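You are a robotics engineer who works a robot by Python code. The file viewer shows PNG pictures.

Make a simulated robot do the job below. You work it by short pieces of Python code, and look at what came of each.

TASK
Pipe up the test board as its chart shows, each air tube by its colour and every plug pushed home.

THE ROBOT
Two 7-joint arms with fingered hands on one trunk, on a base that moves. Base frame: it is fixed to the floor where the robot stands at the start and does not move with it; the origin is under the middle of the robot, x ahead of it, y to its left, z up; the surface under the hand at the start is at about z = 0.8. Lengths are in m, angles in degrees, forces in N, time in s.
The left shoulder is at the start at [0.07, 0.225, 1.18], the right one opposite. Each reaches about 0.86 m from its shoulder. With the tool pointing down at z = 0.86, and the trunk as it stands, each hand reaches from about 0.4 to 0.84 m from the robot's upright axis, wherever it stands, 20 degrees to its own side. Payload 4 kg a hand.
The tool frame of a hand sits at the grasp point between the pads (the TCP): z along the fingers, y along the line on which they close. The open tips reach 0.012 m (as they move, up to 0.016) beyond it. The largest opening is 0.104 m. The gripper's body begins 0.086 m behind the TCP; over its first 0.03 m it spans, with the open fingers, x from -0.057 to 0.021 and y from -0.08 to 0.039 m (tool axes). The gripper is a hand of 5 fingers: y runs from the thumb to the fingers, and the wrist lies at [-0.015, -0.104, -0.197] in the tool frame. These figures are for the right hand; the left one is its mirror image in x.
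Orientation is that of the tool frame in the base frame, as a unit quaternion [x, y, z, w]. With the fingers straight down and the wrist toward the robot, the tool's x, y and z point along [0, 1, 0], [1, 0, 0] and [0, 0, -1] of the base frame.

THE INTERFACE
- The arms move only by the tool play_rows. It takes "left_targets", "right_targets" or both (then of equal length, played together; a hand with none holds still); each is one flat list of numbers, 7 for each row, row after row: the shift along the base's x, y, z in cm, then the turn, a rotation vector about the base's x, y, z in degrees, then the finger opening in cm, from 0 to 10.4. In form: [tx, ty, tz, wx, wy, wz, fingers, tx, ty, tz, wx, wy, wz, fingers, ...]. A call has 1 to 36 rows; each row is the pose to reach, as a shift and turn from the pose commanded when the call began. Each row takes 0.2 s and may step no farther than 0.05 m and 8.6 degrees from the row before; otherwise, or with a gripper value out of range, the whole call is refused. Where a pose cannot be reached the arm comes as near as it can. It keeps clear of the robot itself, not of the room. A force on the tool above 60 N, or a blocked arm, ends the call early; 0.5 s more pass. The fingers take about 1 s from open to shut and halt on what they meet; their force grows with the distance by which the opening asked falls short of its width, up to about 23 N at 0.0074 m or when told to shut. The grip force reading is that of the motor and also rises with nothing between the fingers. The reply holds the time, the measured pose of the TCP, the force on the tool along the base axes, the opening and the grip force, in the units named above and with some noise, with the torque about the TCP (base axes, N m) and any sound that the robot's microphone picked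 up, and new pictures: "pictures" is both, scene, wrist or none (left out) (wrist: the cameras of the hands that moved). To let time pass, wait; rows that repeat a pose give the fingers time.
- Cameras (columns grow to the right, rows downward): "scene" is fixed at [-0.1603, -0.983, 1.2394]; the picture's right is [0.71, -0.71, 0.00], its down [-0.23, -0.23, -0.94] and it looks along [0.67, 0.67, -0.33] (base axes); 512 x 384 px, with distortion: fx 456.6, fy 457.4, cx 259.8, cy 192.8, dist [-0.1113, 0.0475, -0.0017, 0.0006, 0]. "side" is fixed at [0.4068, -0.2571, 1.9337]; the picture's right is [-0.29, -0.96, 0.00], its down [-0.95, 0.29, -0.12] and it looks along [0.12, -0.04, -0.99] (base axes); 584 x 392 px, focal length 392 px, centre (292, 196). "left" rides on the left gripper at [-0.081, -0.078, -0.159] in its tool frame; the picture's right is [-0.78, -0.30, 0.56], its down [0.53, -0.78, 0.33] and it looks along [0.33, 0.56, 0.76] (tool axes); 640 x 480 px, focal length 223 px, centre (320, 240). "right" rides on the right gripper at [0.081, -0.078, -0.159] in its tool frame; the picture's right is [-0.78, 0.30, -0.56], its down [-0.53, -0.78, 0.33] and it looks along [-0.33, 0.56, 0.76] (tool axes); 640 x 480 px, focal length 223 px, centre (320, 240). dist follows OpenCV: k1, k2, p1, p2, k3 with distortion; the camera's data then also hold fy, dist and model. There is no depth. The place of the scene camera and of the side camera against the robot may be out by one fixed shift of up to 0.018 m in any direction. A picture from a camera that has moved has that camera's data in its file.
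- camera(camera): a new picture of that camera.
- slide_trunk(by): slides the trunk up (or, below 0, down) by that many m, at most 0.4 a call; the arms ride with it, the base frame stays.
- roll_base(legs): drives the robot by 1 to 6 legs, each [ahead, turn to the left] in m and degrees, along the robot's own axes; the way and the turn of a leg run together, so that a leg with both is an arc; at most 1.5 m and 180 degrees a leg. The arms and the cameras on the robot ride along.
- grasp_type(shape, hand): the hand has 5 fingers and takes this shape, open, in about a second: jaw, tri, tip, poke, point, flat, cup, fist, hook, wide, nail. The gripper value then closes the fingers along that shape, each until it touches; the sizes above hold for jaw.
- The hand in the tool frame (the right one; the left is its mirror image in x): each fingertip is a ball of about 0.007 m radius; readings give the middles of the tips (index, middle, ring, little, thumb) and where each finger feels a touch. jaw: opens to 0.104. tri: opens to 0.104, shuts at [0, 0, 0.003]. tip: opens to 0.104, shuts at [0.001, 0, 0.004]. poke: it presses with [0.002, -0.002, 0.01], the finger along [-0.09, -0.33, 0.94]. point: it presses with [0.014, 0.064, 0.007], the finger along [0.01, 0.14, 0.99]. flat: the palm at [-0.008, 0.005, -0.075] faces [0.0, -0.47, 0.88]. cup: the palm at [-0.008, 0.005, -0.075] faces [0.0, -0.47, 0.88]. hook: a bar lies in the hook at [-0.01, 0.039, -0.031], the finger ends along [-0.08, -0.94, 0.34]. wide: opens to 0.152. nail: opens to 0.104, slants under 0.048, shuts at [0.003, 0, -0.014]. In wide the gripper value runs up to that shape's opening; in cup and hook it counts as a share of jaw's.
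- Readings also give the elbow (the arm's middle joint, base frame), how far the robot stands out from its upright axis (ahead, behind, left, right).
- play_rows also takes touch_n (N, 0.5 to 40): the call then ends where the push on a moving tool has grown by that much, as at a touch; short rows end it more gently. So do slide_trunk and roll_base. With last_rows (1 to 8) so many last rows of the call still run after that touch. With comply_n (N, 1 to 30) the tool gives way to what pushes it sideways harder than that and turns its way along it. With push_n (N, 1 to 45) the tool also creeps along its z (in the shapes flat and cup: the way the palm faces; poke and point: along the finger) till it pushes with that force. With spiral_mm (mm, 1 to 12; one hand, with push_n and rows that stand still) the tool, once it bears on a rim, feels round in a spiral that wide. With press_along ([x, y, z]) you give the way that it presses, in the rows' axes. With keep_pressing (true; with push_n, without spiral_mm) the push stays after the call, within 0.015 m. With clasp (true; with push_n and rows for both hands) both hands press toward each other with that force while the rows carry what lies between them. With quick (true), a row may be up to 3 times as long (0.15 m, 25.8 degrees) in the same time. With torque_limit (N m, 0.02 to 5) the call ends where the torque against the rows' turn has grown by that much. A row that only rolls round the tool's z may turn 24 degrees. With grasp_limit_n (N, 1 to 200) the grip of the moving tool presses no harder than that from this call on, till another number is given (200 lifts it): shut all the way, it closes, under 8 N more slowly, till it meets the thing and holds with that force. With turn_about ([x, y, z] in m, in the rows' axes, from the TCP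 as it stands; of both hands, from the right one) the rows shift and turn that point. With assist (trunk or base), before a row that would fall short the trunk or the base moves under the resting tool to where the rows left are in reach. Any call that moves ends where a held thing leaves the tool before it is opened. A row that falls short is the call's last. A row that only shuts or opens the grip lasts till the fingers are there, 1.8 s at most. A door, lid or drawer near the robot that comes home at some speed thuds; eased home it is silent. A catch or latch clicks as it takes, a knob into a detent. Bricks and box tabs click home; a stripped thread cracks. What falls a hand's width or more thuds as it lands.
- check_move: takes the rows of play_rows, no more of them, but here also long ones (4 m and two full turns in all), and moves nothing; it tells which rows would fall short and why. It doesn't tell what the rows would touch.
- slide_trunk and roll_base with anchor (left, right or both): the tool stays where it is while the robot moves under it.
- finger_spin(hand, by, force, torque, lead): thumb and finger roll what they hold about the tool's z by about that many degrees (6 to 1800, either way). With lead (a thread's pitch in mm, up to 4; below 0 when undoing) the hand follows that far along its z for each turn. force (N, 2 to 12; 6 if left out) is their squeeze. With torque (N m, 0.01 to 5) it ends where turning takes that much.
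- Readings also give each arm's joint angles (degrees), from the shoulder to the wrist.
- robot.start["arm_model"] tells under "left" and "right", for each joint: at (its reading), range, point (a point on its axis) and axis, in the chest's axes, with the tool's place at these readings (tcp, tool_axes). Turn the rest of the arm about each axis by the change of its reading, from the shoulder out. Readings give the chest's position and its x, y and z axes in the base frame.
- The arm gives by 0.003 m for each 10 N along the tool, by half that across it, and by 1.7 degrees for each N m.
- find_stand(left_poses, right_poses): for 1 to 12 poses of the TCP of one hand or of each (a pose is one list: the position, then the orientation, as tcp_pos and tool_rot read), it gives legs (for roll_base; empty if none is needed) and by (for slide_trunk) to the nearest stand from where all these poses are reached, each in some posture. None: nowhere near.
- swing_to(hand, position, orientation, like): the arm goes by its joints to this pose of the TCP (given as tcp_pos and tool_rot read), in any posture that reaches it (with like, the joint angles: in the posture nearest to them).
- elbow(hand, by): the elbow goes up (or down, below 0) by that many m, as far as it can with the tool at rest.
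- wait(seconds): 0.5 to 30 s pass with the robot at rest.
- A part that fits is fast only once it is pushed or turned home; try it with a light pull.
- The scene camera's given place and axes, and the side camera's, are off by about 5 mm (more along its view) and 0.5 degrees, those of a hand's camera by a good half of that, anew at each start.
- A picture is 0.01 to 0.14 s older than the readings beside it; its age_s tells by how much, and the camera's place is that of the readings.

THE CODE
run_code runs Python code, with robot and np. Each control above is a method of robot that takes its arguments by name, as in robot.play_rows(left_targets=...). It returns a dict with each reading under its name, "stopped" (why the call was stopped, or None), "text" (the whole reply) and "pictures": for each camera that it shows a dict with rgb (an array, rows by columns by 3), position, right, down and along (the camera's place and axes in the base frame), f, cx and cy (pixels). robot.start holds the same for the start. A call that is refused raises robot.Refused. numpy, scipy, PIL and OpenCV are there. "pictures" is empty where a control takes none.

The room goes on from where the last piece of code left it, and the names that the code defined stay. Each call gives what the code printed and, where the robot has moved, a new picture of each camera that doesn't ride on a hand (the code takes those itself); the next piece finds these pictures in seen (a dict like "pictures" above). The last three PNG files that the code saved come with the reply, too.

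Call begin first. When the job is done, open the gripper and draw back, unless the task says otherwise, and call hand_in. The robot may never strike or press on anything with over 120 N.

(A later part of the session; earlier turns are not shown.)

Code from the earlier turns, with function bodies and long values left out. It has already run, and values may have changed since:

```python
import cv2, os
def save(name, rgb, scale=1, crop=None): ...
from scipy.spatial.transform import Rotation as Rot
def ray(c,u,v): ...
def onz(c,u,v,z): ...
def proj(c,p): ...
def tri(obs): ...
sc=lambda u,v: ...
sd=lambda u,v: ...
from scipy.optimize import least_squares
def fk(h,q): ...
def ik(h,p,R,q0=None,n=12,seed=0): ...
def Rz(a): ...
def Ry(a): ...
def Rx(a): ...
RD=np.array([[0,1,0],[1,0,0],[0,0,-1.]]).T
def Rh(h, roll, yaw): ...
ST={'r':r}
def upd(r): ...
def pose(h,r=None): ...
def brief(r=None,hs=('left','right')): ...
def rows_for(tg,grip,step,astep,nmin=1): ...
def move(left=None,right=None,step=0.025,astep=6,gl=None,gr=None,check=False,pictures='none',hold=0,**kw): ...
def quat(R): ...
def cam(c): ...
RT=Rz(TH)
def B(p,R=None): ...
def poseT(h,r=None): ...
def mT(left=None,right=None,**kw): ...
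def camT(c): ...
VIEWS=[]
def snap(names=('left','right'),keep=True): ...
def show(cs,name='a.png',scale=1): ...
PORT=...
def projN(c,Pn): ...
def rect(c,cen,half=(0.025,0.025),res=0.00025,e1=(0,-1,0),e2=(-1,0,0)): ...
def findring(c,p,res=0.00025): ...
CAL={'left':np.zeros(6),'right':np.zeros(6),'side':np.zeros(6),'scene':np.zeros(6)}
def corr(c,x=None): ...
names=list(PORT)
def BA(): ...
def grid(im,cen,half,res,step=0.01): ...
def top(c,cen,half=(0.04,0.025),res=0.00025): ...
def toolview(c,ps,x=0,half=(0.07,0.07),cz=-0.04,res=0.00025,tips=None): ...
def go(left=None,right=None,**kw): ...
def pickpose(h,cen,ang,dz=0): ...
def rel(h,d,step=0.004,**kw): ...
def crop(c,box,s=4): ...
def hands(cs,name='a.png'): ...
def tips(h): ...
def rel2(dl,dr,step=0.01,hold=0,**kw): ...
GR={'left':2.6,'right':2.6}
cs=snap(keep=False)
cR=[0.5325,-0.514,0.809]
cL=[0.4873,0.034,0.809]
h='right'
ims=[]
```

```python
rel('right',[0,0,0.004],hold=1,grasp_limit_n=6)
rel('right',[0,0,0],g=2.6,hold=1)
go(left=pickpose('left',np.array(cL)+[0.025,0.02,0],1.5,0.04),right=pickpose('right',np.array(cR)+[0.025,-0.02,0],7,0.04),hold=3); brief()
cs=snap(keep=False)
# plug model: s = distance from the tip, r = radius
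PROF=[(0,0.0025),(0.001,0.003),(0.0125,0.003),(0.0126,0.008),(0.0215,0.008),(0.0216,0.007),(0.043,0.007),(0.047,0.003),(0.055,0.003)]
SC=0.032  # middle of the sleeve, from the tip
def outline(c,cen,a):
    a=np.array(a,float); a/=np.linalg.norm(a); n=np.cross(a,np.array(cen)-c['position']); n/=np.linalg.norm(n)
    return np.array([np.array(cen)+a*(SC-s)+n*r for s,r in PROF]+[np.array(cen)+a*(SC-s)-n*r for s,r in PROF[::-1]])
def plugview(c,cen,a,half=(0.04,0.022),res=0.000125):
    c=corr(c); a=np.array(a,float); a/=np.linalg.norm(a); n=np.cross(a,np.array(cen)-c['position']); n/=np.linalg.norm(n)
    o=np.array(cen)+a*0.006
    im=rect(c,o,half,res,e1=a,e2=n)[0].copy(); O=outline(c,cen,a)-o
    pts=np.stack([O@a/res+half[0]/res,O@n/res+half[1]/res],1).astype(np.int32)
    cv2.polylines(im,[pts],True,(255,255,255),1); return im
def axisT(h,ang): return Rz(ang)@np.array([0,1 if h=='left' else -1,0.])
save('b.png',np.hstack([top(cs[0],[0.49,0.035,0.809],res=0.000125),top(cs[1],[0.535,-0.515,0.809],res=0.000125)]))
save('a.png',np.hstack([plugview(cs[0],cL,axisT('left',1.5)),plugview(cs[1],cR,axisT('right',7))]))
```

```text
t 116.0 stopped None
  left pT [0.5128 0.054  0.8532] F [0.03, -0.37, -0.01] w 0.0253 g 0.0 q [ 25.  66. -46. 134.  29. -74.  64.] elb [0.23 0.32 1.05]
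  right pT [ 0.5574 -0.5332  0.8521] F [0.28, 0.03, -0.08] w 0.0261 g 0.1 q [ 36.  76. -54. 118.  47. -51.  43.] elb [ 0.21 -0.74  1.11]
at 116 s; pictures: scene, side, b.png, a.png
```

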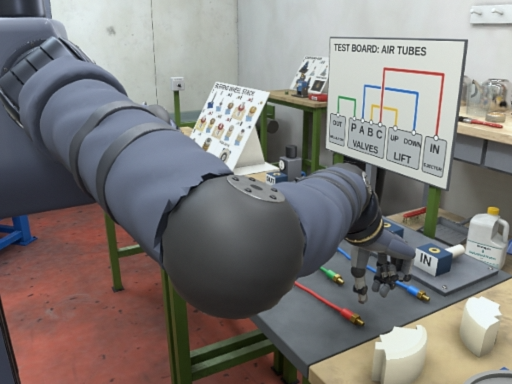

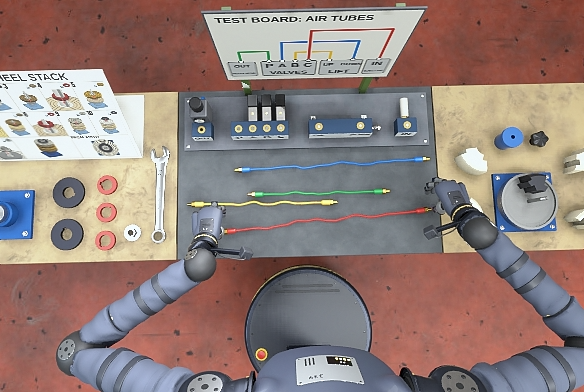

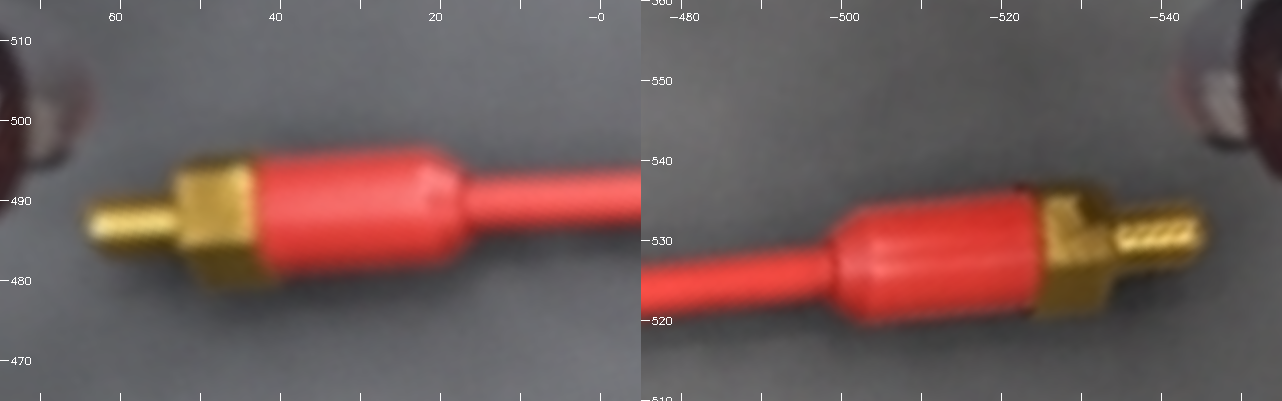

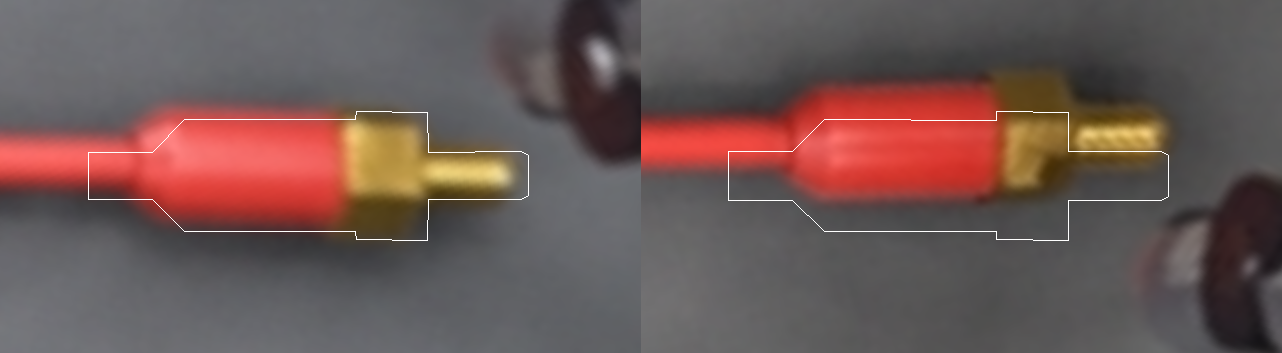

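```python
def fine(h,p,R,n=2,tol=0.0006):
    for i in range(n):
        pp,RR=poseT(h)
        if np.linalg.norm(pp-p)<tol and np.degrees(Rot.from_matrix(RR@R.T).magnitude())<0.5: break
        mT(**{h:(p,R)},hold=2,step=0.01)
def pick(h,cen,ang,op=2.5,lim=6):
    GR[h]=op
    p,R=pickpose(h,cen,ang,0.012); go(**{h:(p+[0,0,0.012],R)}); go(**{h:(p,R)},hold=2,step=0.006); fine(h,p,R)
    r=rel(h,[0,0,-0.018],step=0.002,touch_n=2); brief(hs=[h]); tips(h)
    if poseT(h)[0][2]>0.8145: print('HIGH TOUCH'); return False
    r=rel(h,[0,0,0],hold=5,push_n=5,press_along=[0,0,-1])
    r=rel(h,[0,0,0],g=0.0,grasp_limit_n=lim,hold=2,push_n=5,press_along=[0,0,-1]); brief(hs=[h]); tips(h)
    r=rel(h,[0,0,0.01],step=0.002,hold=2); brief(hs=[h]); tips(h)
    return r['stopped'] is None
cL=[0.4885,0.032,0.809]; cR=[0.5278,-0.514,0.809]
ok=pick('right',cR,6); print(ok)
ok=pick('left',cL,3.5); print(ok)
cs=snap(keep=False); hands(cs)
```

```text
t 121.5 stopped stopped in row 9 (right hand): the force on the tool changed by as much as was asked; the commanded pose now lies on the row's line, as far along as the tool got
  right pT [ 0.5278 -0.5142  0.812 ] F [0.2, 0.2, 1.0] w 0.0255 g 0.0 q [ 29.  74. -56. 122.  34. -50.  54.] elb [ 0.2  -0.74  1.09]
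   right tips [[0.0093, 0.0194, 0.0037], [-0.0083, 0.0202, 0.004], [0.0005, -0.0202, 0.0024]] touch [None, None, None, None, [0.0045, -0.0227, 0.0119]]
t 124.9 stopped None
  right pT [ 0.5275 -0.5142  0.8124] F [-1.12, -0.14, 3.58] w 0.0109 g 5.8 q [ 29.  74. -56. 122.  34. -50.  54.] elb [ 0.2  -0.74  1.09]
   right tips [[0.0093, 0.0121, 0.0037], [-0.0089, 0.0121, 0.0042], [-0.0004, -0.0151, 0.0028]] touch [[0.0087, 0.0067, 0.0049], [-0.0088, 0.0067, 0.0055], None, None, [0.0007, -0.0129, 0.0075]]
t 126.5 stopped None
  right pT [ 0.5273 -0.5148  0.8191] F [0.39, 0.17, -0.1] w 0.0108 g 5.6 q [ 30.  75. -56. 123.  35. -51.  54.] elb [ 0.2  -0.74  1.09]
   right tips [[0.0093, 0.0121, 0.0037], [-0.0089, 0.0121, 0.0042], [-0.0004, -0.0151, 0.0028]] touch [[0.0092, 0.0074, 0.0046], [-0.0094, 0.0065, 0.0054], None, None, [0.0007, -0.0093, 0.0047]]
True
t 131.7 stopped stopped in row 8 (left hand): the force on the tool changed by as much as was asked; the commanded pose now lies on the row's line, as far along as the tool got
  left pT [0.4907 0.0338 0.8124] F [-0.3, 0.1, 0.2] w 0.0251 g 0.1 q [ 19.  62. -50. 134.  17. -75.  70.] elb [0.22 0.31 1.02]
   left tips [[-0.0087, 0.02, 0.0037], [0.0088, 0.019, 0.0038], [-0.0002, -0.0205, 0.0032]] touch [[-0.0116, 0.0201, 0.0126], None, None, None, None]
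t 134.5 stopped None
  left pT [0.488  0.0332 0.8131] F [-1.2, 0.15, 4.24] w 0.0102 g 6.2 q [ 19.  62. -50. 134.  17. -75.  70.] elb [0.22 0.31 1.02]
   left tips [[-0.0086, 0.0116, 0.0045], [0.0089, 0.0125, 0.0047], [-0.0006, -0.0159, 0.0026]] touch [[-0.0088, 0.0073, 0.0047], [0.0081, 0.0074, 0.0052], None, None, [-0.001, -0.0128, 0.0063]]
t 136.1 stopped None
  left pT [0.4893 0.033  0.82  ] F [-0.29, -0.18, 0.16] w 0.0101 g 6.7 q [ 20.  62. -49. 135.  18. -76.  69.] elb [0.22 0.31 1.02]
   left tips [[-0.0086, 0.0116, 0.0045], [0.0089, 0.0125, 0.0047], [-0.0006, -0.0159, 0.0026]] touch [[-0.0085, 0.0066, 0.0041], [0.0097, 0.0067, 0.0047], None, None, [0.0004, -0.0096, 0.0054]]
True
at 136 s; pictures: scene, side, a.png
```

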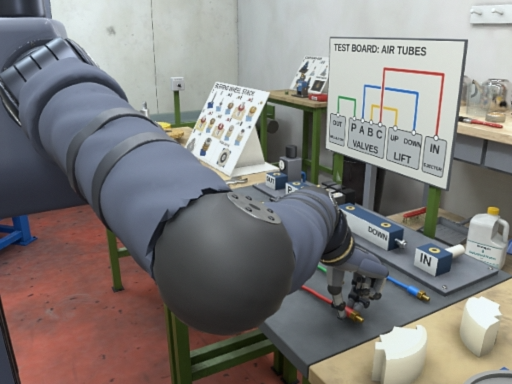

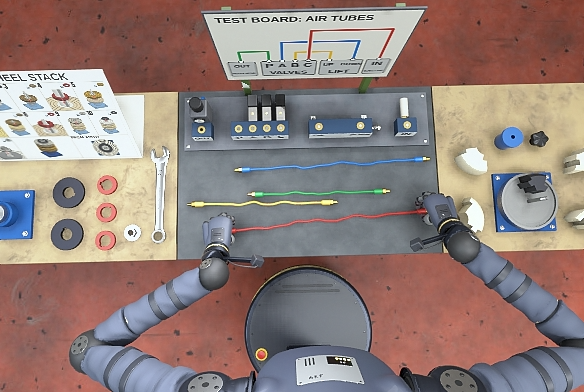

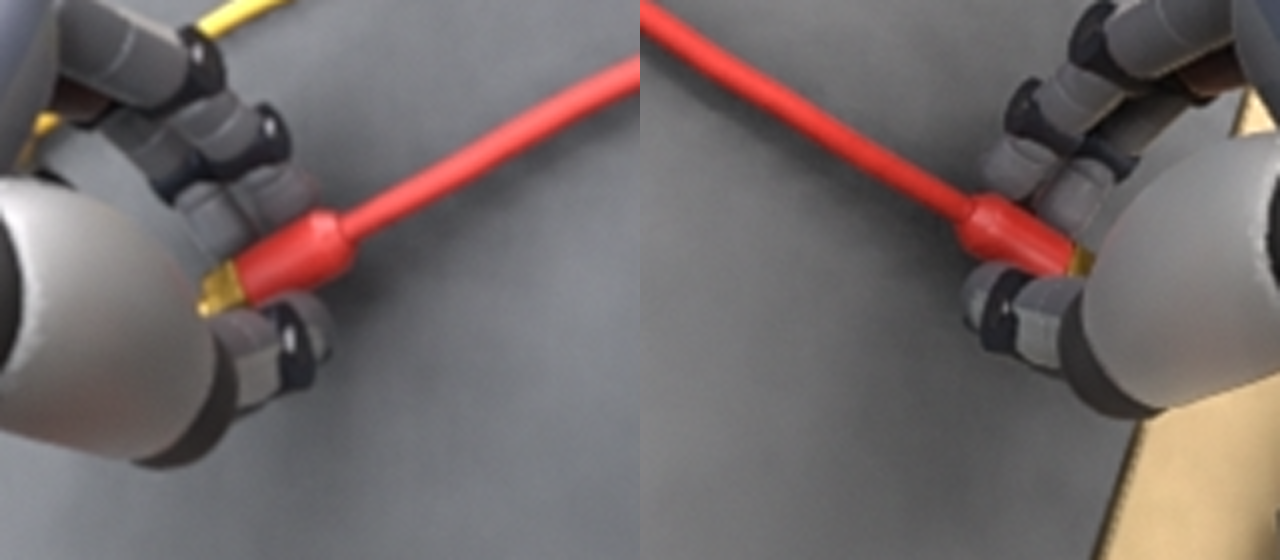

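```python
def both():
    brief(); tips('left'); tips('right')
r=go(left=([0.51,0.02,0.86],Rz(2)@Rh('left',10,0)),right=([0.53,-0.50,0.86],Rz(3)@Rh('right',10,0)),step=0.008,astep=3,hold=2); both()
if not r['stopped']:
    r=go(left=([0.54,0.0,0.88],Rh('left',30,0)),right=([0.54,-0.48,0.88],Rh('right',30,0)),step=0.008,astep=3,hold=3); both()
cs=snap(keep=False); hands(cs); show(cs,'b.png')
```

```text
t 137.8 stopped None
  left pT [0.5103 0.0218 0.8604] F [0.53, 0.78, 0.01] w 0.0101 g 6.3 q [ 22.  66. -43. 135.  31. -68.  69.] elb [0.23 0.32 1.05]
  right pT [ 0.5305 -0.4989  0.862 ] F [0.05, -0.85, -0.11] w 0.012 g 6.1 q [ 32.  79. -52. 124.  48. -47.  54.] elb [ 0.19 -0.75  1.12]
   left tips [[-0.0086, 0.0116, 0.0045], [0.0095, 0.0132, 0.0044], [0.0021, -0.0151, 0.0025]] touch [[-0.0091, 0.0066, 0.005], [0.0087, 0.0068, 0.0051], None, None, [0.0003, -0.0104, 0.0045]]
   right tips [[0.0085, 0.0124, 0.0039], [-0.0089, 0.0121, 0.0042], [-0.0004, -0.0158, 0.003]] touch [[0.0082, 0.0058, 0.0049], [-0.0087, 0.0067, 0.005], None, None, [-0.0006, -0.0101, 0.0053]]
STOPPED stopped in row 10 (right hand): the held thing left the tool; the commanded pose is now the measured one
  >> heard: thud
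t 140.2 stopped stopped in row 10 (right hand): the held thing left the tool; the commanded pose is now the measured one
  left pT [ 0.5392 -0.0011  0.8805] F [-0.46, 0.34, -0.24] w 0.0079 g 6.0 q [ 20.  70. -39. 126.  50. -44.  65.] elb [0.21 0.33 1.07]
  right pT [ 0.5408 -0.4799  0.8789] F [-0.33, 0.21, 0.32] w 0.0 g 2.0 q [ 30.  82. -52. 119.  69. -28.  48.] elb [ 0.18 -0.75  1.13]
   left tips [[-0.0075, 0.0071, 0.0035], [0.009, 0.0084, 0.0019], [-0.0012, -0.0049, 0.0011]] touch None
   right tips [[0.0089, 0.0074, 0.0044], [-0.0091, 0.0053, 0.004], [-0.0001, -0.0071, 0.0029]] touch None
at 140 s; pictures: scene, side, a.png, b.png
```

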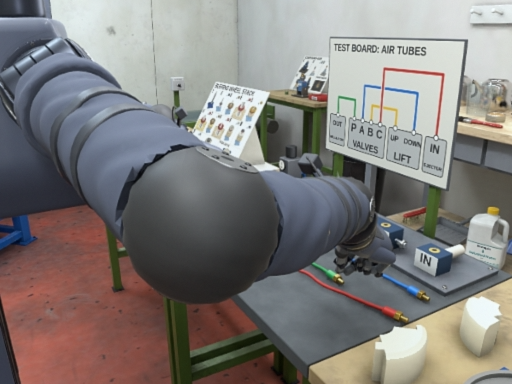

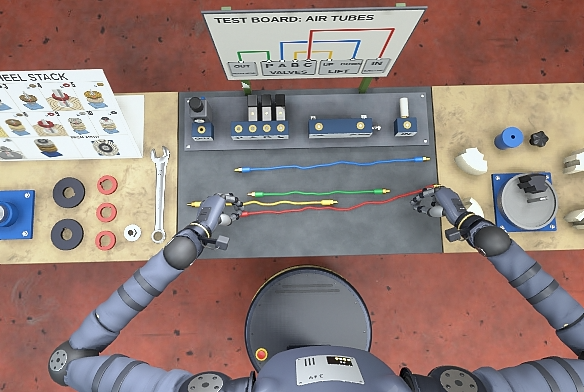

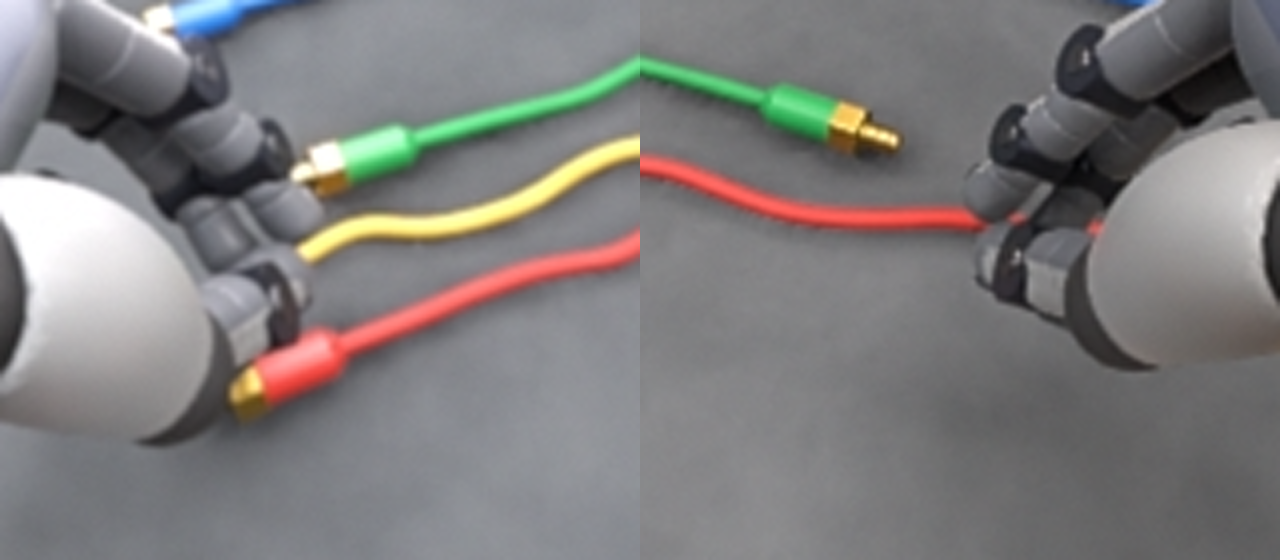

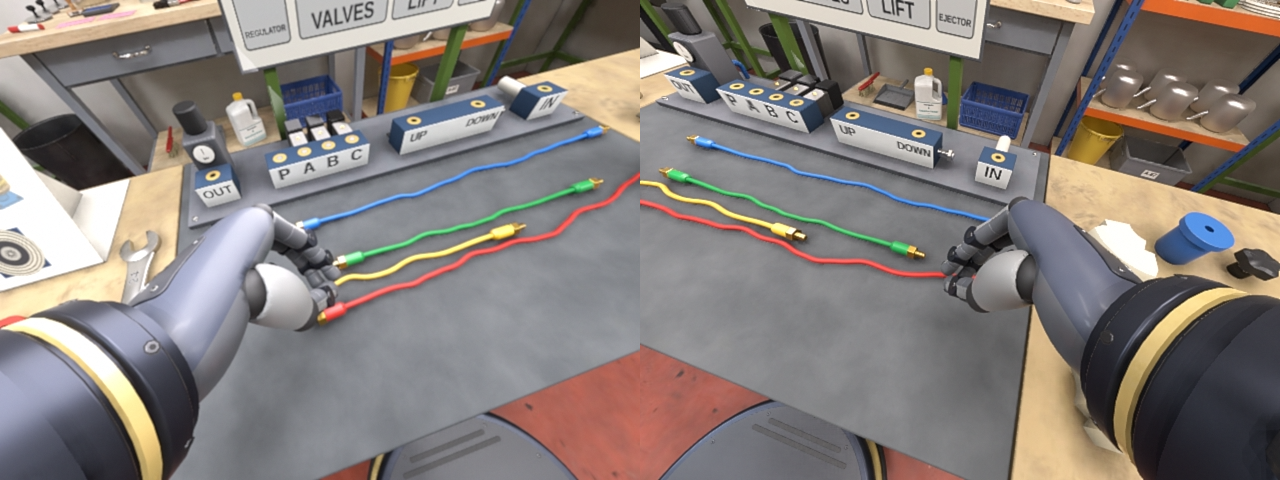

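```python
GR={'left':2.5,'right':2.5}
r=go(left=([0.56,0.04,0.87],RD),right=([0.62,-0.56,0.885],RD),hold=3); brief()
cs=snap(keep=False); show(cs)
save('b.png',np.hstack([top(cs[0],[0.535,0.0,0.809],half=(0.06,0.04),res=0.0002),top(cs[1],[0.59,-0.53,0.809],half=(0.06,0.04),res=0.0002)]))
```

```text
t 142.5 stopped None
  left pT [0.5599 0.0396 0.8706] F [0.19, 0.27, 0.21] w 0.0224 g 0.1 q [ 33.  59. -46. 127.  34. -77.  57.] elb [0.27 0.3  1.03]
  right pT [ 0.6193 -0.5605  0.8842] F [0.09, -0.31, -0.05] w 0.0245 g 0.0 q [ 44.  68. -51. 108.  51. -60.  39.] elb [ 0.24 -0.73  1.09]
at 143 s; pictures: scene, side, a.png, b.png
```

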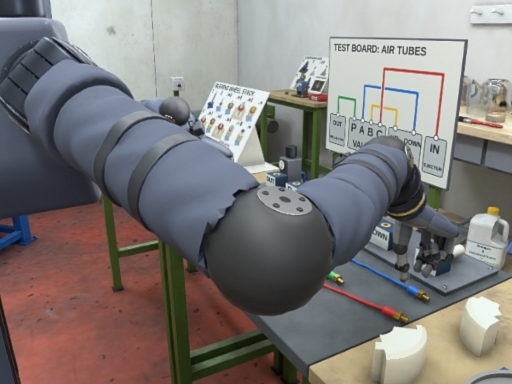

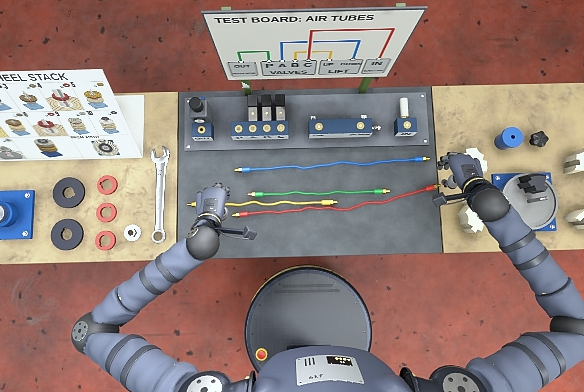

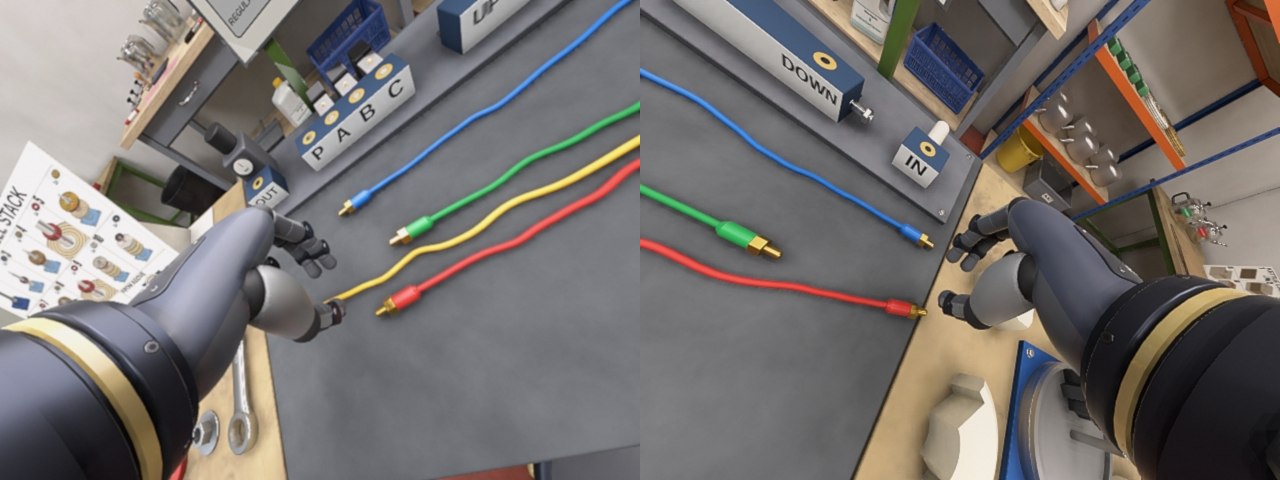

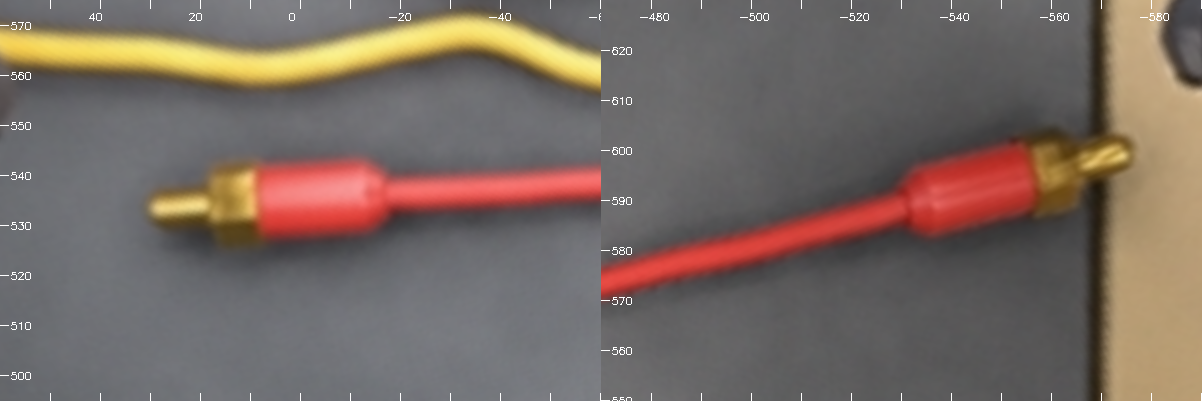

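```python
c=corr(cs[1])
for uv in [(285,420),(283,435),(320,375),(357,440)]: print(uv,onz(c,*uv,0.8),onz(c,*uv,0.85))
d=camT(seen['side']); d['name']='side'
for uv in [(458,215),(484,215),(456,160),(486,160),(143,155),(103,70),(511,138)]: print(uv,onz(d,*uv,0.8),onz(d,*uv,0.86))
a=top(VIEWS[2],[0.77,-0.0,0.851],half=(0.16,0.06),res=0.00025)
b=top(VIEWS[3],[0.77,-0.36,0.852],half=(0.16,0.06),res=0.00025)
save('a.png',np.vstack([a,b]))
a=top(VIEWS[2],[0.74,-0.0,0.81],half=(0.16,0.05),res=0.00025)
b=top(VIEWS[6],[0.74,-0.0,0.81],half=(0.16,0.05),res=0.00025)
save('b.png',np.vstack([a,b]))
```

```text
(285, 420) [ 0.5094 -0.6198  0.8   ] [ 0.5147 -0.5913  0.85  ]
(283, 435) [ 0.4982 -0.6225  0.8   ] [ 0.5058 -0.5935  0.85  ]
(320, 375) [ 0.5571 -0.6464  0.8   ] [ 0.5528 -0.6125  0.85  ]
(357, 440) [ 0.5114 -0.7175  0.8   ] [ 0.5163 -0.6692  0.85  ]
(458, 215) [ 0.5258 -0.6264  0.8   ] [ 0.5223 -0.6008  0.86  ]
(484, 215) [ 0.5233 -0.7017  0.8   ] [ 0.5199 -0.6721  0.86  ]
(456, 160) [ 0.6879 -0.6342  0.8   ] [ 0.6759 -0.6082  0.86  ]
(486, 160) [ 0.685  -0.7226  0.8   ] [ 0.6731 -0.6919  0.86  ]
(143, 155) [0.7338 0.2878 0.8   ] [0.7193 0.265  0.86  ]
(103, 70) [1.0011 0.4123 0.8   ] [0.9724 0.3829 0.86  ]
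(511, 138) [ 0.7489 -0.8029  0.8   ] [ 0.7335 -0.768   0.86  ]
at 143 s; pictures: a.png, b.png
```

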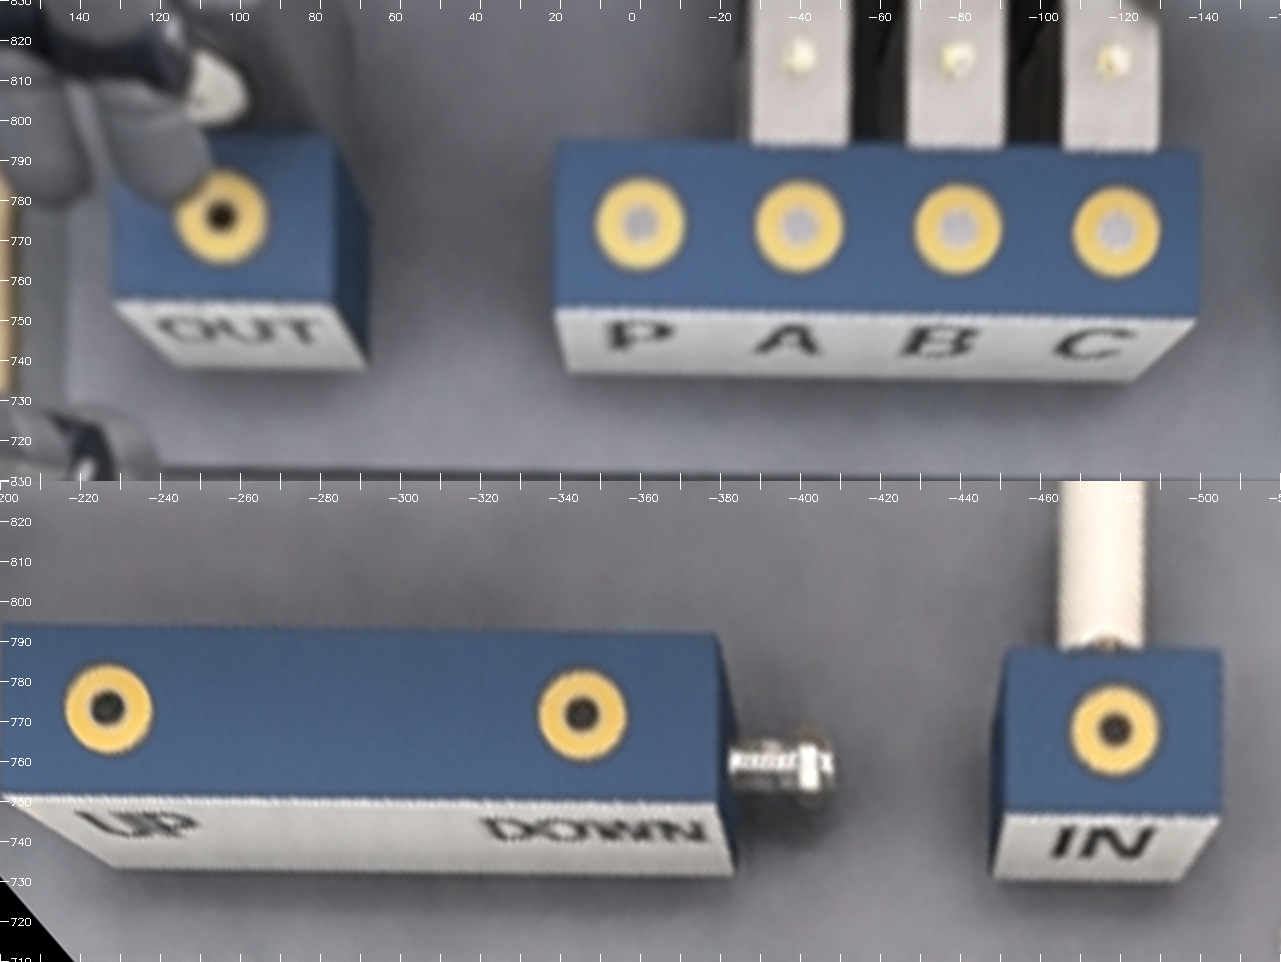

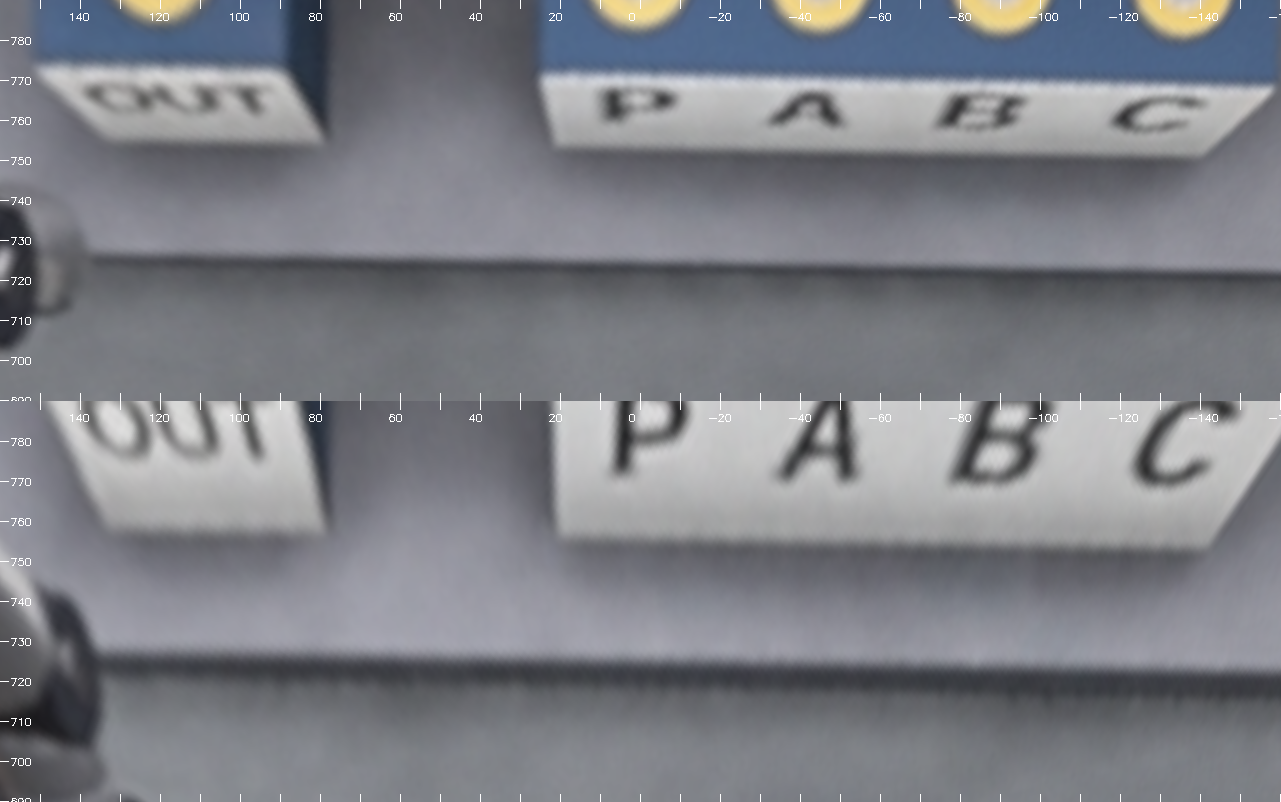

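```python
GR={'left':1.4,'right':1.4}
def contacts(h):
    r=ST['r']; p,R=poseT(h); t=r.get(h+'_touch') or []
    return [(i,p+R@np.array(x)) for i,x in enumerate(t) if x is not None]
def probe(h,p,R,d,dist=0.02):
    d=np.array(d,float); go(**{h:(p,R)},hold=1)
    r=rel(h,d*dist,step=0.002,touch_n=2)
    if not r['stopped']: print('no touch'); 
    else:
        r=rel(h,[0,0,0],hold=4,push_n=2.5,press_along=[float(x) for x in RT@d]); a=contacts(h); upd(robot.wait(seconds=0.5)); print(h,a,contacts(h))
    rel(h,-d*0.015,step=0.008)
go(left=([0.70,-0.03,0.90],RD),right=([0.70,-0.40,0.90],RD),hold=2); snap()
go(left=([0.772,-0.06,0.89],RD),right=([0.77,-0.29,0.89],RD),hold=2); snap()
probe('left',[0.772,-0.06,0.874],RD,[0,0,-1])
probe('right',[0.77,-0.29,0.876],RD,[0,0,-1])
go(right=([0.768,-0.478,0.89],RD),hold=2); snap(['right'])
probe('right',[0.768,-0.478,0.874],RD,[0,0,-1])
R45=Ry(-55)@RD
go(left=([0.72,-0.06,0.88],R45),right=([0.72,-0.478,0.88],R45),hold=2); brief(); cs=snap(); show(cs)
```

```text
left [(0, array([ 0.7873, -0.0671,  0.8503]))] [(0, array([ 0.7877, -0.0662,  0.8493])), (4, array([ 0.7541, -0.0603,  0.8496]))]
right [(4, array([ 0.7534, -0.2859,  0.8545]))] [(1, array([ 0.7826, -0.3018,  0.8546])), (4, array([ 0.7536, -0.2857,  0.8542]))]
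right [(0, array([ 0.7793, -0.4716,  0.8489])), (1, array([ 0.7758, -0.4911,  0.8501]))] [(0, array([ 0.7824, -0.4695,  0.8489])), (4, array([ 0.7489, -0.4745,  0.8504]))]
t 168.4 stopped None
  left pT [ 0.7195 -0.0603  0.8783] F [0.18, 0.32, 0.54] w 0.0135 g 0.0 q [ 24.  32. -52. 100. -53. -49.  90.] elb [0.29 0.18 0.92]
  right pT [ 0.7214 -0.4769  0.8808] F [-0.23, -0.41, 0.26] w 0.0142 g 0.0 q [  9.  33. -22.  98. -51. -22.  85.] elb [ 0.21 -0.6   0.9 ]
at 168 s; pictures: scene, side, a.png
```

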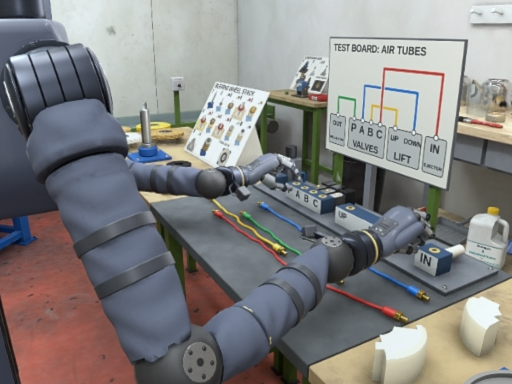

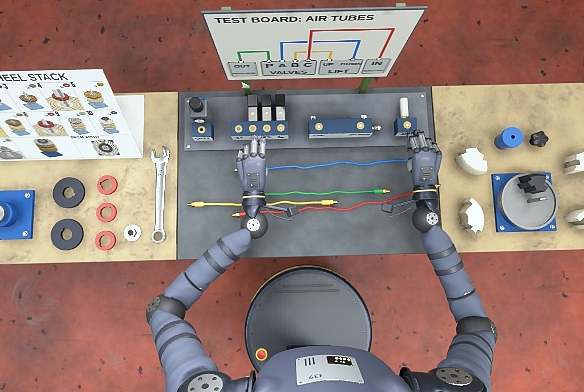

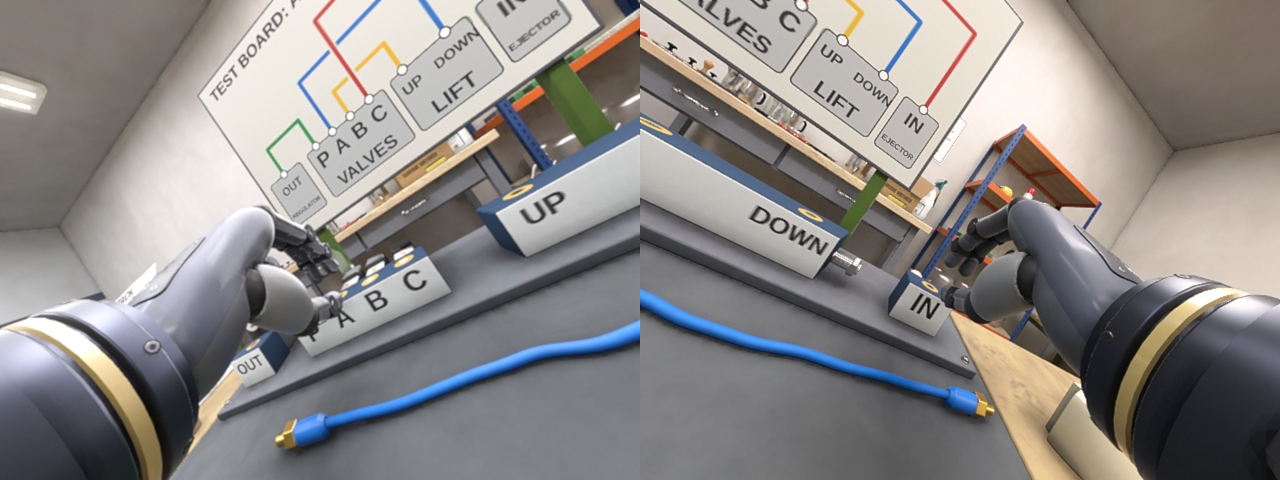

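```python
go(left=([0.735,-0.06,0.862],R45),right=([0.73,-0.478,0.862],R45),hold=2)
probe('left',[0.742,-0.06,0.86],R45,[1,0,0])
probe('right',[0.737,-0.478,0.86],R45,[1,0,0])
go(left=([0.72,0.10,0.88],R45),right=([0.72,-0.29,0.88],R45),hold=2); snap()
probe('left',[0.744,0.10,0.86],R45,[1,0,0])
probe('right',[0.739,-0.29,0.865],R45,[1,0,0])
go(left=([0.72,0.14,0.93],Ry(-20)@RD),right=([0.72,-0.33,0.93],Ry(-20)@RD),hold=2); snap(); brief()
go(left=([0.72,0.16,0.92],Rh('left',30,20)),right=([0.72,-0.53,0.92],Rh('right',30,20)),hold=2); show(snap()); brief()
```

```text
left [(4, array([ 0.7536, -0.0591,  0.8434]))] [(4, array([ 0.7529, -0.0595,  0.8432]))]
right [(4, array([ 0.749 , -0.4792,  0.8463]))] [(4, array([ 0.749 , -0.4794,  0.8456]))]
left [(4, array([0.7539, 0.0999, 0.8455]))] [(4, array([0.7547, 0.0997, 0.8445]))]
right [(4, array([ 0.7505, -0.2891,  0.8514]))] [(4, array([ 0.7508, -0.2899,  0.8511]))]
t 195.3 stopped None
  left pT [0.7207 0.1393 0.9303] F [0.07, 0.08, -0.26] w 0.0147 g 0.1 q [ 56.  65. -64. 102.  33. -45.  54.] elb [0.29 0.32 1.1 ]
  right pT [ 0.7195 -0.3303  0.9271] F [-0.03, -0.06, -0.27] w 0.0143 g 0.0 q [ 37.  20. -36. 104.   4. -76.  39.] elb [ 0.35 -0.53  0.94]
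t 197.3 stopped None
  left pT [0.7198 0.1609 0.9195] F [0.49, -0.3, 0.09] w 0.0147 g 0.1 q [ 56.  66. -61.  89.  71. -41.  53.] elb [0.28 0.32 1.1 ]
  right pT [ 0.7202 -0.5313  0.9216] F [-0.13, -0.22, -0.16] w 0.0143 g 0.0 q [ 31.  36.  -7.  90.  45. -71.  37.] elb [ 0.3  -0.62  0.96]
at 197 s; pictures: scene, side, a.png
```

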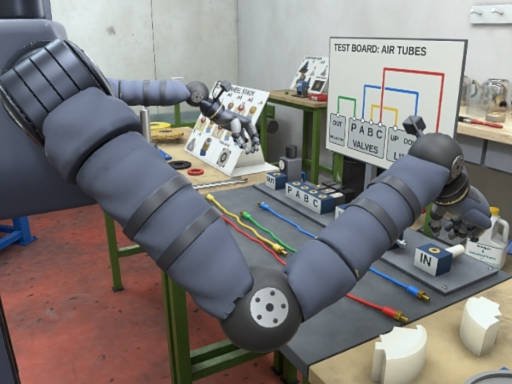

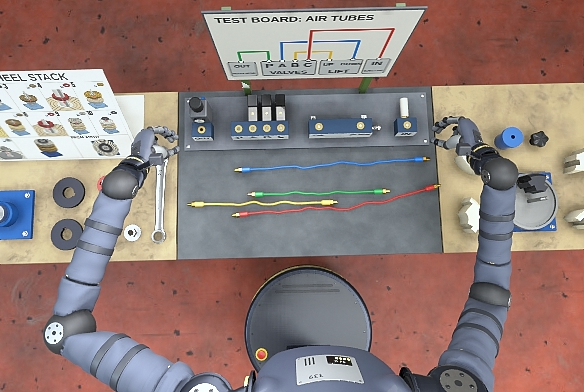

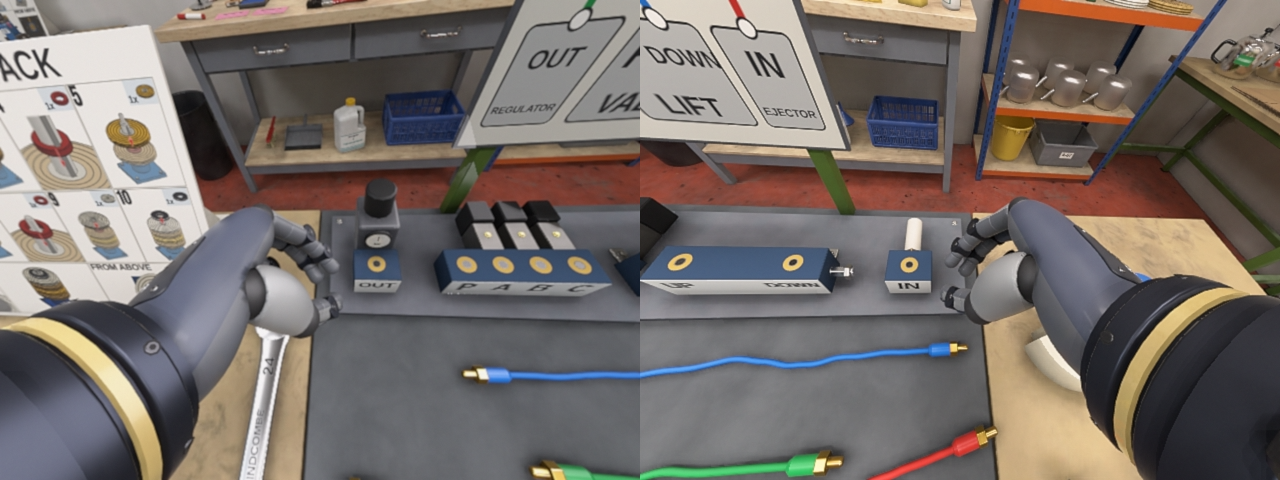

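```python
ZP={k:0.8503 for k in names}; ZP['UP']=ZP['DOWN']=0.855
for k in names: PORT[k]=np.array([0.7745+0.0095*PORT[k][1],PORT[k][1],ZP[k]])
def detect(thr=0.88):
    O=[]
    for vi,c0 in enumerate(VIEWS):
        c=corr(c0)
        for k,p in PORT.items():
            uv=proj(c,p); d=np.array(p)-c['position']
            if d@c['along']<0.03 or not(20<uv[0]<620 and 20<uv[1]<460) or -d[2]/np.linalg.norm(d)<0.4: continue
            s,uv2,im,ij=findring(c,p)
            if s>thr and np.hypot(ij[0]-100,ij[1]-100)<24: O.append((vi,k,uv2))
    return O
OBS=detect(); print(len(OBS),len(VIEWS))
def BA():
    nv=len(VIEWS)
    def f(x):
        pts=x[:24].reshape(8,3); cal={'left':x[24:30],'right':x[30:36]}; e=x[36:].reshape(nv,6)
        cs=[corr(c,cal[c['name']]+e[i]) for i,c in enumerate(VIEWS)]
        res=[(proj(cs[vi],pts[names.index(k)])-uv)/0.25 for vi,k,uv in OBS]
        du=pts[:,0]-0.7742-0.0095*pts[:,1]
        return np.r_[np.ravel(res),x[24:27]/0.004,x[27:30]/0.007,x[30:33]/0.004,x[33:36]/0.007,(e[:,:3]/0.0004).ravel(),(e[:,3:]/0.002).ravel(),(pts[:,2]-[ZP[k] for k in names])/0.0004,(du-du.mean())/0.0004,du.mean()/0.0008]
    x0=np.r_[np.ravel([PORT[k] for k in names]),CAL['left'],CAL['right'],np.zeros(nv*6)]
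    s=least_squares(f,x0,x_scale=0.001,loss='soft_l1',f_scale=2); sd_=np.sqrt(np.diag(np.linalg.inv(s.jac.T@s.jac)))
    for i,k in enumerate(names): PORT[k]=s.x[3*i:3*i+3]; print(k,PORT[k],sd_[3*i:3*i+3])
    CAL['left']=s.x[24:30];CAL['right']=s.x[30:36]; print(CAL,sd_[24:36]); print('rms',np.sqrt(np.mean(s.fun[:2*len(OBS)]**2))*0.25, s.x[36:].reshape(nv,6).std(0))
BA()
```

```text
116 35
OUT [0.776  0.105  0.8505] [0.0004 0.0004 0.0003]
P [ 0.7752 -0.      0.8504] [0.0004 0.0003 0.0002]
A [ 0.7747 -0.04    0.8505] [0.0004 0.0003 0.0002]
B [ 0.7743 -0.08    0.8505] [0.0004 0.0003 0.0002]
C [ 0.7739 -0.12    0.8504] [0.0004 0.0003 0.0002]
UP [ 0.7727 -0.2279  0.8546] [0.0004 0.0003 0.0002]
DOWN [ 0.7716 -0.3456  0.8544] [0.0005 0.0003 0.0003]
IN [ 0.7704 -0.4793  0.8501] [0.0005 0.0004 0.0003]
{'left': array([-0.0022, -0.0034, -0.0013, -0.0034, -0.0012, -0.    ]), 'right': array([ 0.0004,  0.0026, -0.0084,  0.0028,  0.0055,  0.0042]), 'side': array([0., 0., 0., 0., 0., 0.]), 'scene': array([0., 0., 0., 0., 0., 0.])} [0.0004 0.0005 0.0005 0.0014 0.0013 0.001  0.0005 0.0005 0.0004 0.0013 0.0013 0.0009]
rms 0.08679897230885657 [0.0003 0.0002 0.0002 0.0014 0.0017 0.0009]
at 197 s; pictures: none, as the robot has not moved
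```

```python
GR={'left':2.3,'right':2.5}
r=go(left=([0.56,0.025,0.86],RD),right=([0.61,-0.56,0.885],RD),hold=3); brief()
cs=snap(keep=False)
ZM=0.8085
save('b.png',np.hstack([top(cs[0],[0.535,0.0,ZM],res=0.000125),top(cs[1],[0.59,-0.55,ZM],res=0.000125)]))
cL=[0.535,-0.003,ZM]; cR=[0.5925,-0.546,ZM]
save('a.png',np.hstack([plugview(cs[0],cL,axisT('left',3.5)),plugview(cs[1],cR,axisT('right',13))]))
```

```text
t 199.8 stopped None
  left pT [0.5613 0.0252 0.8589] F [-0.43, 0.24, -0.05] w 0.0229 g 0.1 q [ 53.  62. -72. 126.  34. -72.  69.] elb [0.3  0.31 1.08]
  right pT [ 0.609  -0.5588  0.8834] F [-0.39, 0.23, -0.05] w 0.0255 g 0.1 q [ 19.  50. -12. 110.  43. -77.  23.] elb [ 0.23 -0.67  0.98]
at 200 s; pictures: scene, side, b.png, a.png
```

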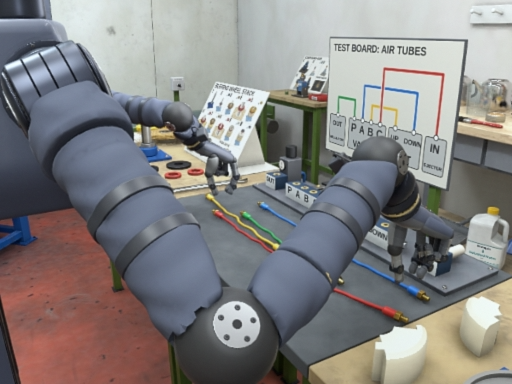

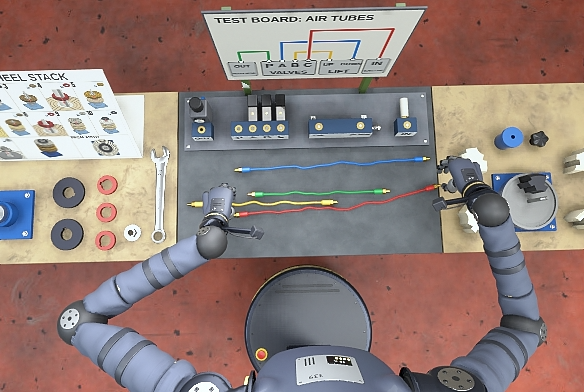

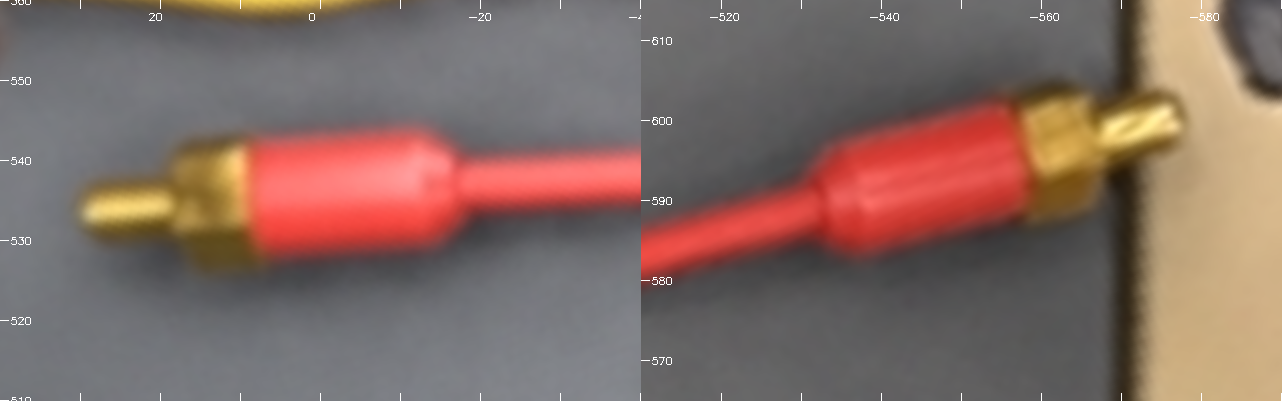

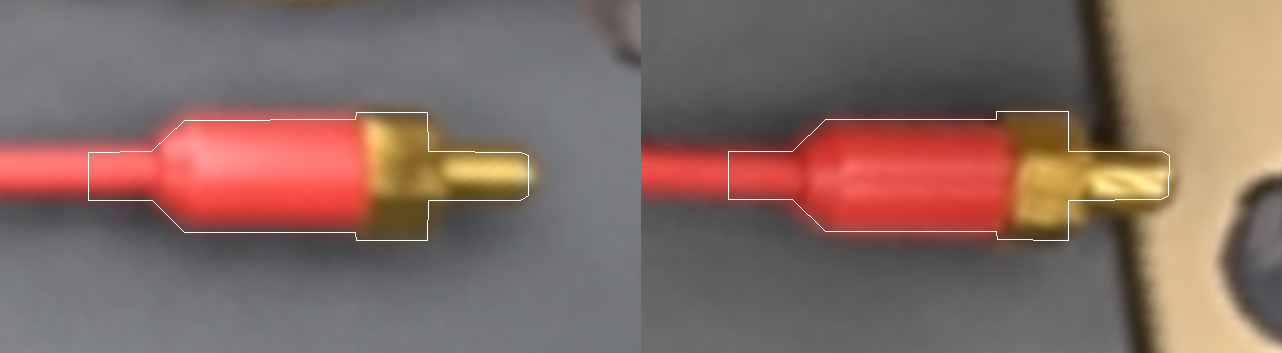

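```python
cL=[0.5345,-0.001,ZM]; cR=[0.593,-0.548,ZM]
ok=pick('right',cR,13.5,lim=7); print(ok)
if ok: ok=pick('left',cL,3.5,op=2.3,lim=7); print(ok)
cs=snap(keep=False); hands(cs)
```

```text
t 204.8 stopped stopped in row 8 (right hand): the force on the tool changed by as much as was asked; the commanded pose now lies on the row's line, as far along as the tool got
  right pT [ 0.5932 -0.5488  0.8128] F [0.3, -0.1, 0.5] w 0.0255 g 0.1 q [ 11.  51. -14. 105.  49. -63.   7.] elb [ 0.2  -0.68  0.97]
   right tips [[0.0085, 0.0201, 0.0042], [-0.0087, 0.021, 0.0037], [0.0005, -0.0205, 0.0031]] touch [None, None, None, None, [0.0041, -0.0238, 0.0118]]
t 207.4 stopped None
  right pT [ 0.5934 -0.5474  0.8126] F [-1.9, 0.19, 5.72] w 0.0096 g 7.1 q [ 11.  50. -14. 105.  49. -63.   7.] elb [ 0.2  -0.68  0.97]
   right tips [[0.009, 0.0108, 0.0053], [-0.0081, 0.0115, 0.0034], [0.0005, -0.0184, 0.0046]] touch [[0.0094, 0.0052, 0.0045], [-0.0075, 0.0047, 0.0044], None, None, [0.0024, -0.0189, 0.0094]]
t 209.1 stopped None
  right pT [ 0.5941 -0.5476  0.8197] F [-0.45, -0.08, -0.14] w 0.0098 g 7.0 q [ 11.  51. -13. 106.  49. -64.   8.] elb [ 0.2  -0.68  0.97]
   right tips [[0.0077, 0.0119, 0.0046], [-0.0079, 0.0108, 0.0043], [-0.0004, -0.0158, 0.0032]] touch [[0.0092, 0.0064, 0.0046], [-0.0077, 0.0056, 0.0052], None, None, [-0.0004, -0.0108, 0.0044]]
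True
t 214.8 stopped stopped in row 8 (left hand): the force on the tool changed by as much as was asked; the commanded pose now lies on the row's line, as far along as the tool got
  left pT [0.5355 0.0005 0.8113] F [-0.3, 0.5, 0.4] w 0.023 g 0.0 q [ 46.  57. -75. 127.  21. -76.  79.] elb [0.3  0.29 1.04]
   left tips [[-0.009, 0.0193, 0.0036], [0.0092, 0.0191, 0.0043], [-0.0007, -0.0195, 0.0024]] touch [None, None, None, None, [-0.0028, -0.0227, 0.0126]]
t 217.8 stopped None
  left pT [ 0.5348 -0.0003  0.8134] F [-1.48, 0.54, 4.17] w 0.0108 g 6.6 q [ 46.  57. -75. 127.  22. -76.  79.] elb [0.3  0.29 1.04]
   left tips [[-0.0091, 0.0111, 0.0046], [0.009, 0.0121, 0.0044], [0.0006, -0.0164, 0.0027]] touch [[-0.0088, 0.0058, 0.0054], [0.0094, 0.0071, 0.0051], None, None, [-0.0011, -0.0146, 0.0082]]
t 219.4 stopped None
  left pT [ 0.5361 -0.0002  0.8214] F [0.01, 0.07, -0.32] w 0.0106 g 7.1 q [ 47.  57. -74. 128.  23. -77.  78.] elb [0.3  0.29 1.05]
   left tips [[-0.0091, 0.0111, 0.0046], [0.009, 0.0121, 0.0044], [0.0002, -0.0156, 0.0034]] touch [[-0.0088, 0.0065, 0.0046], [0.0095, 0.0072, 0.0042], None, None, [-0.0004, -0.0095, 0.0053]]
True
at 219 s; pictures: scene, side, a.png
```

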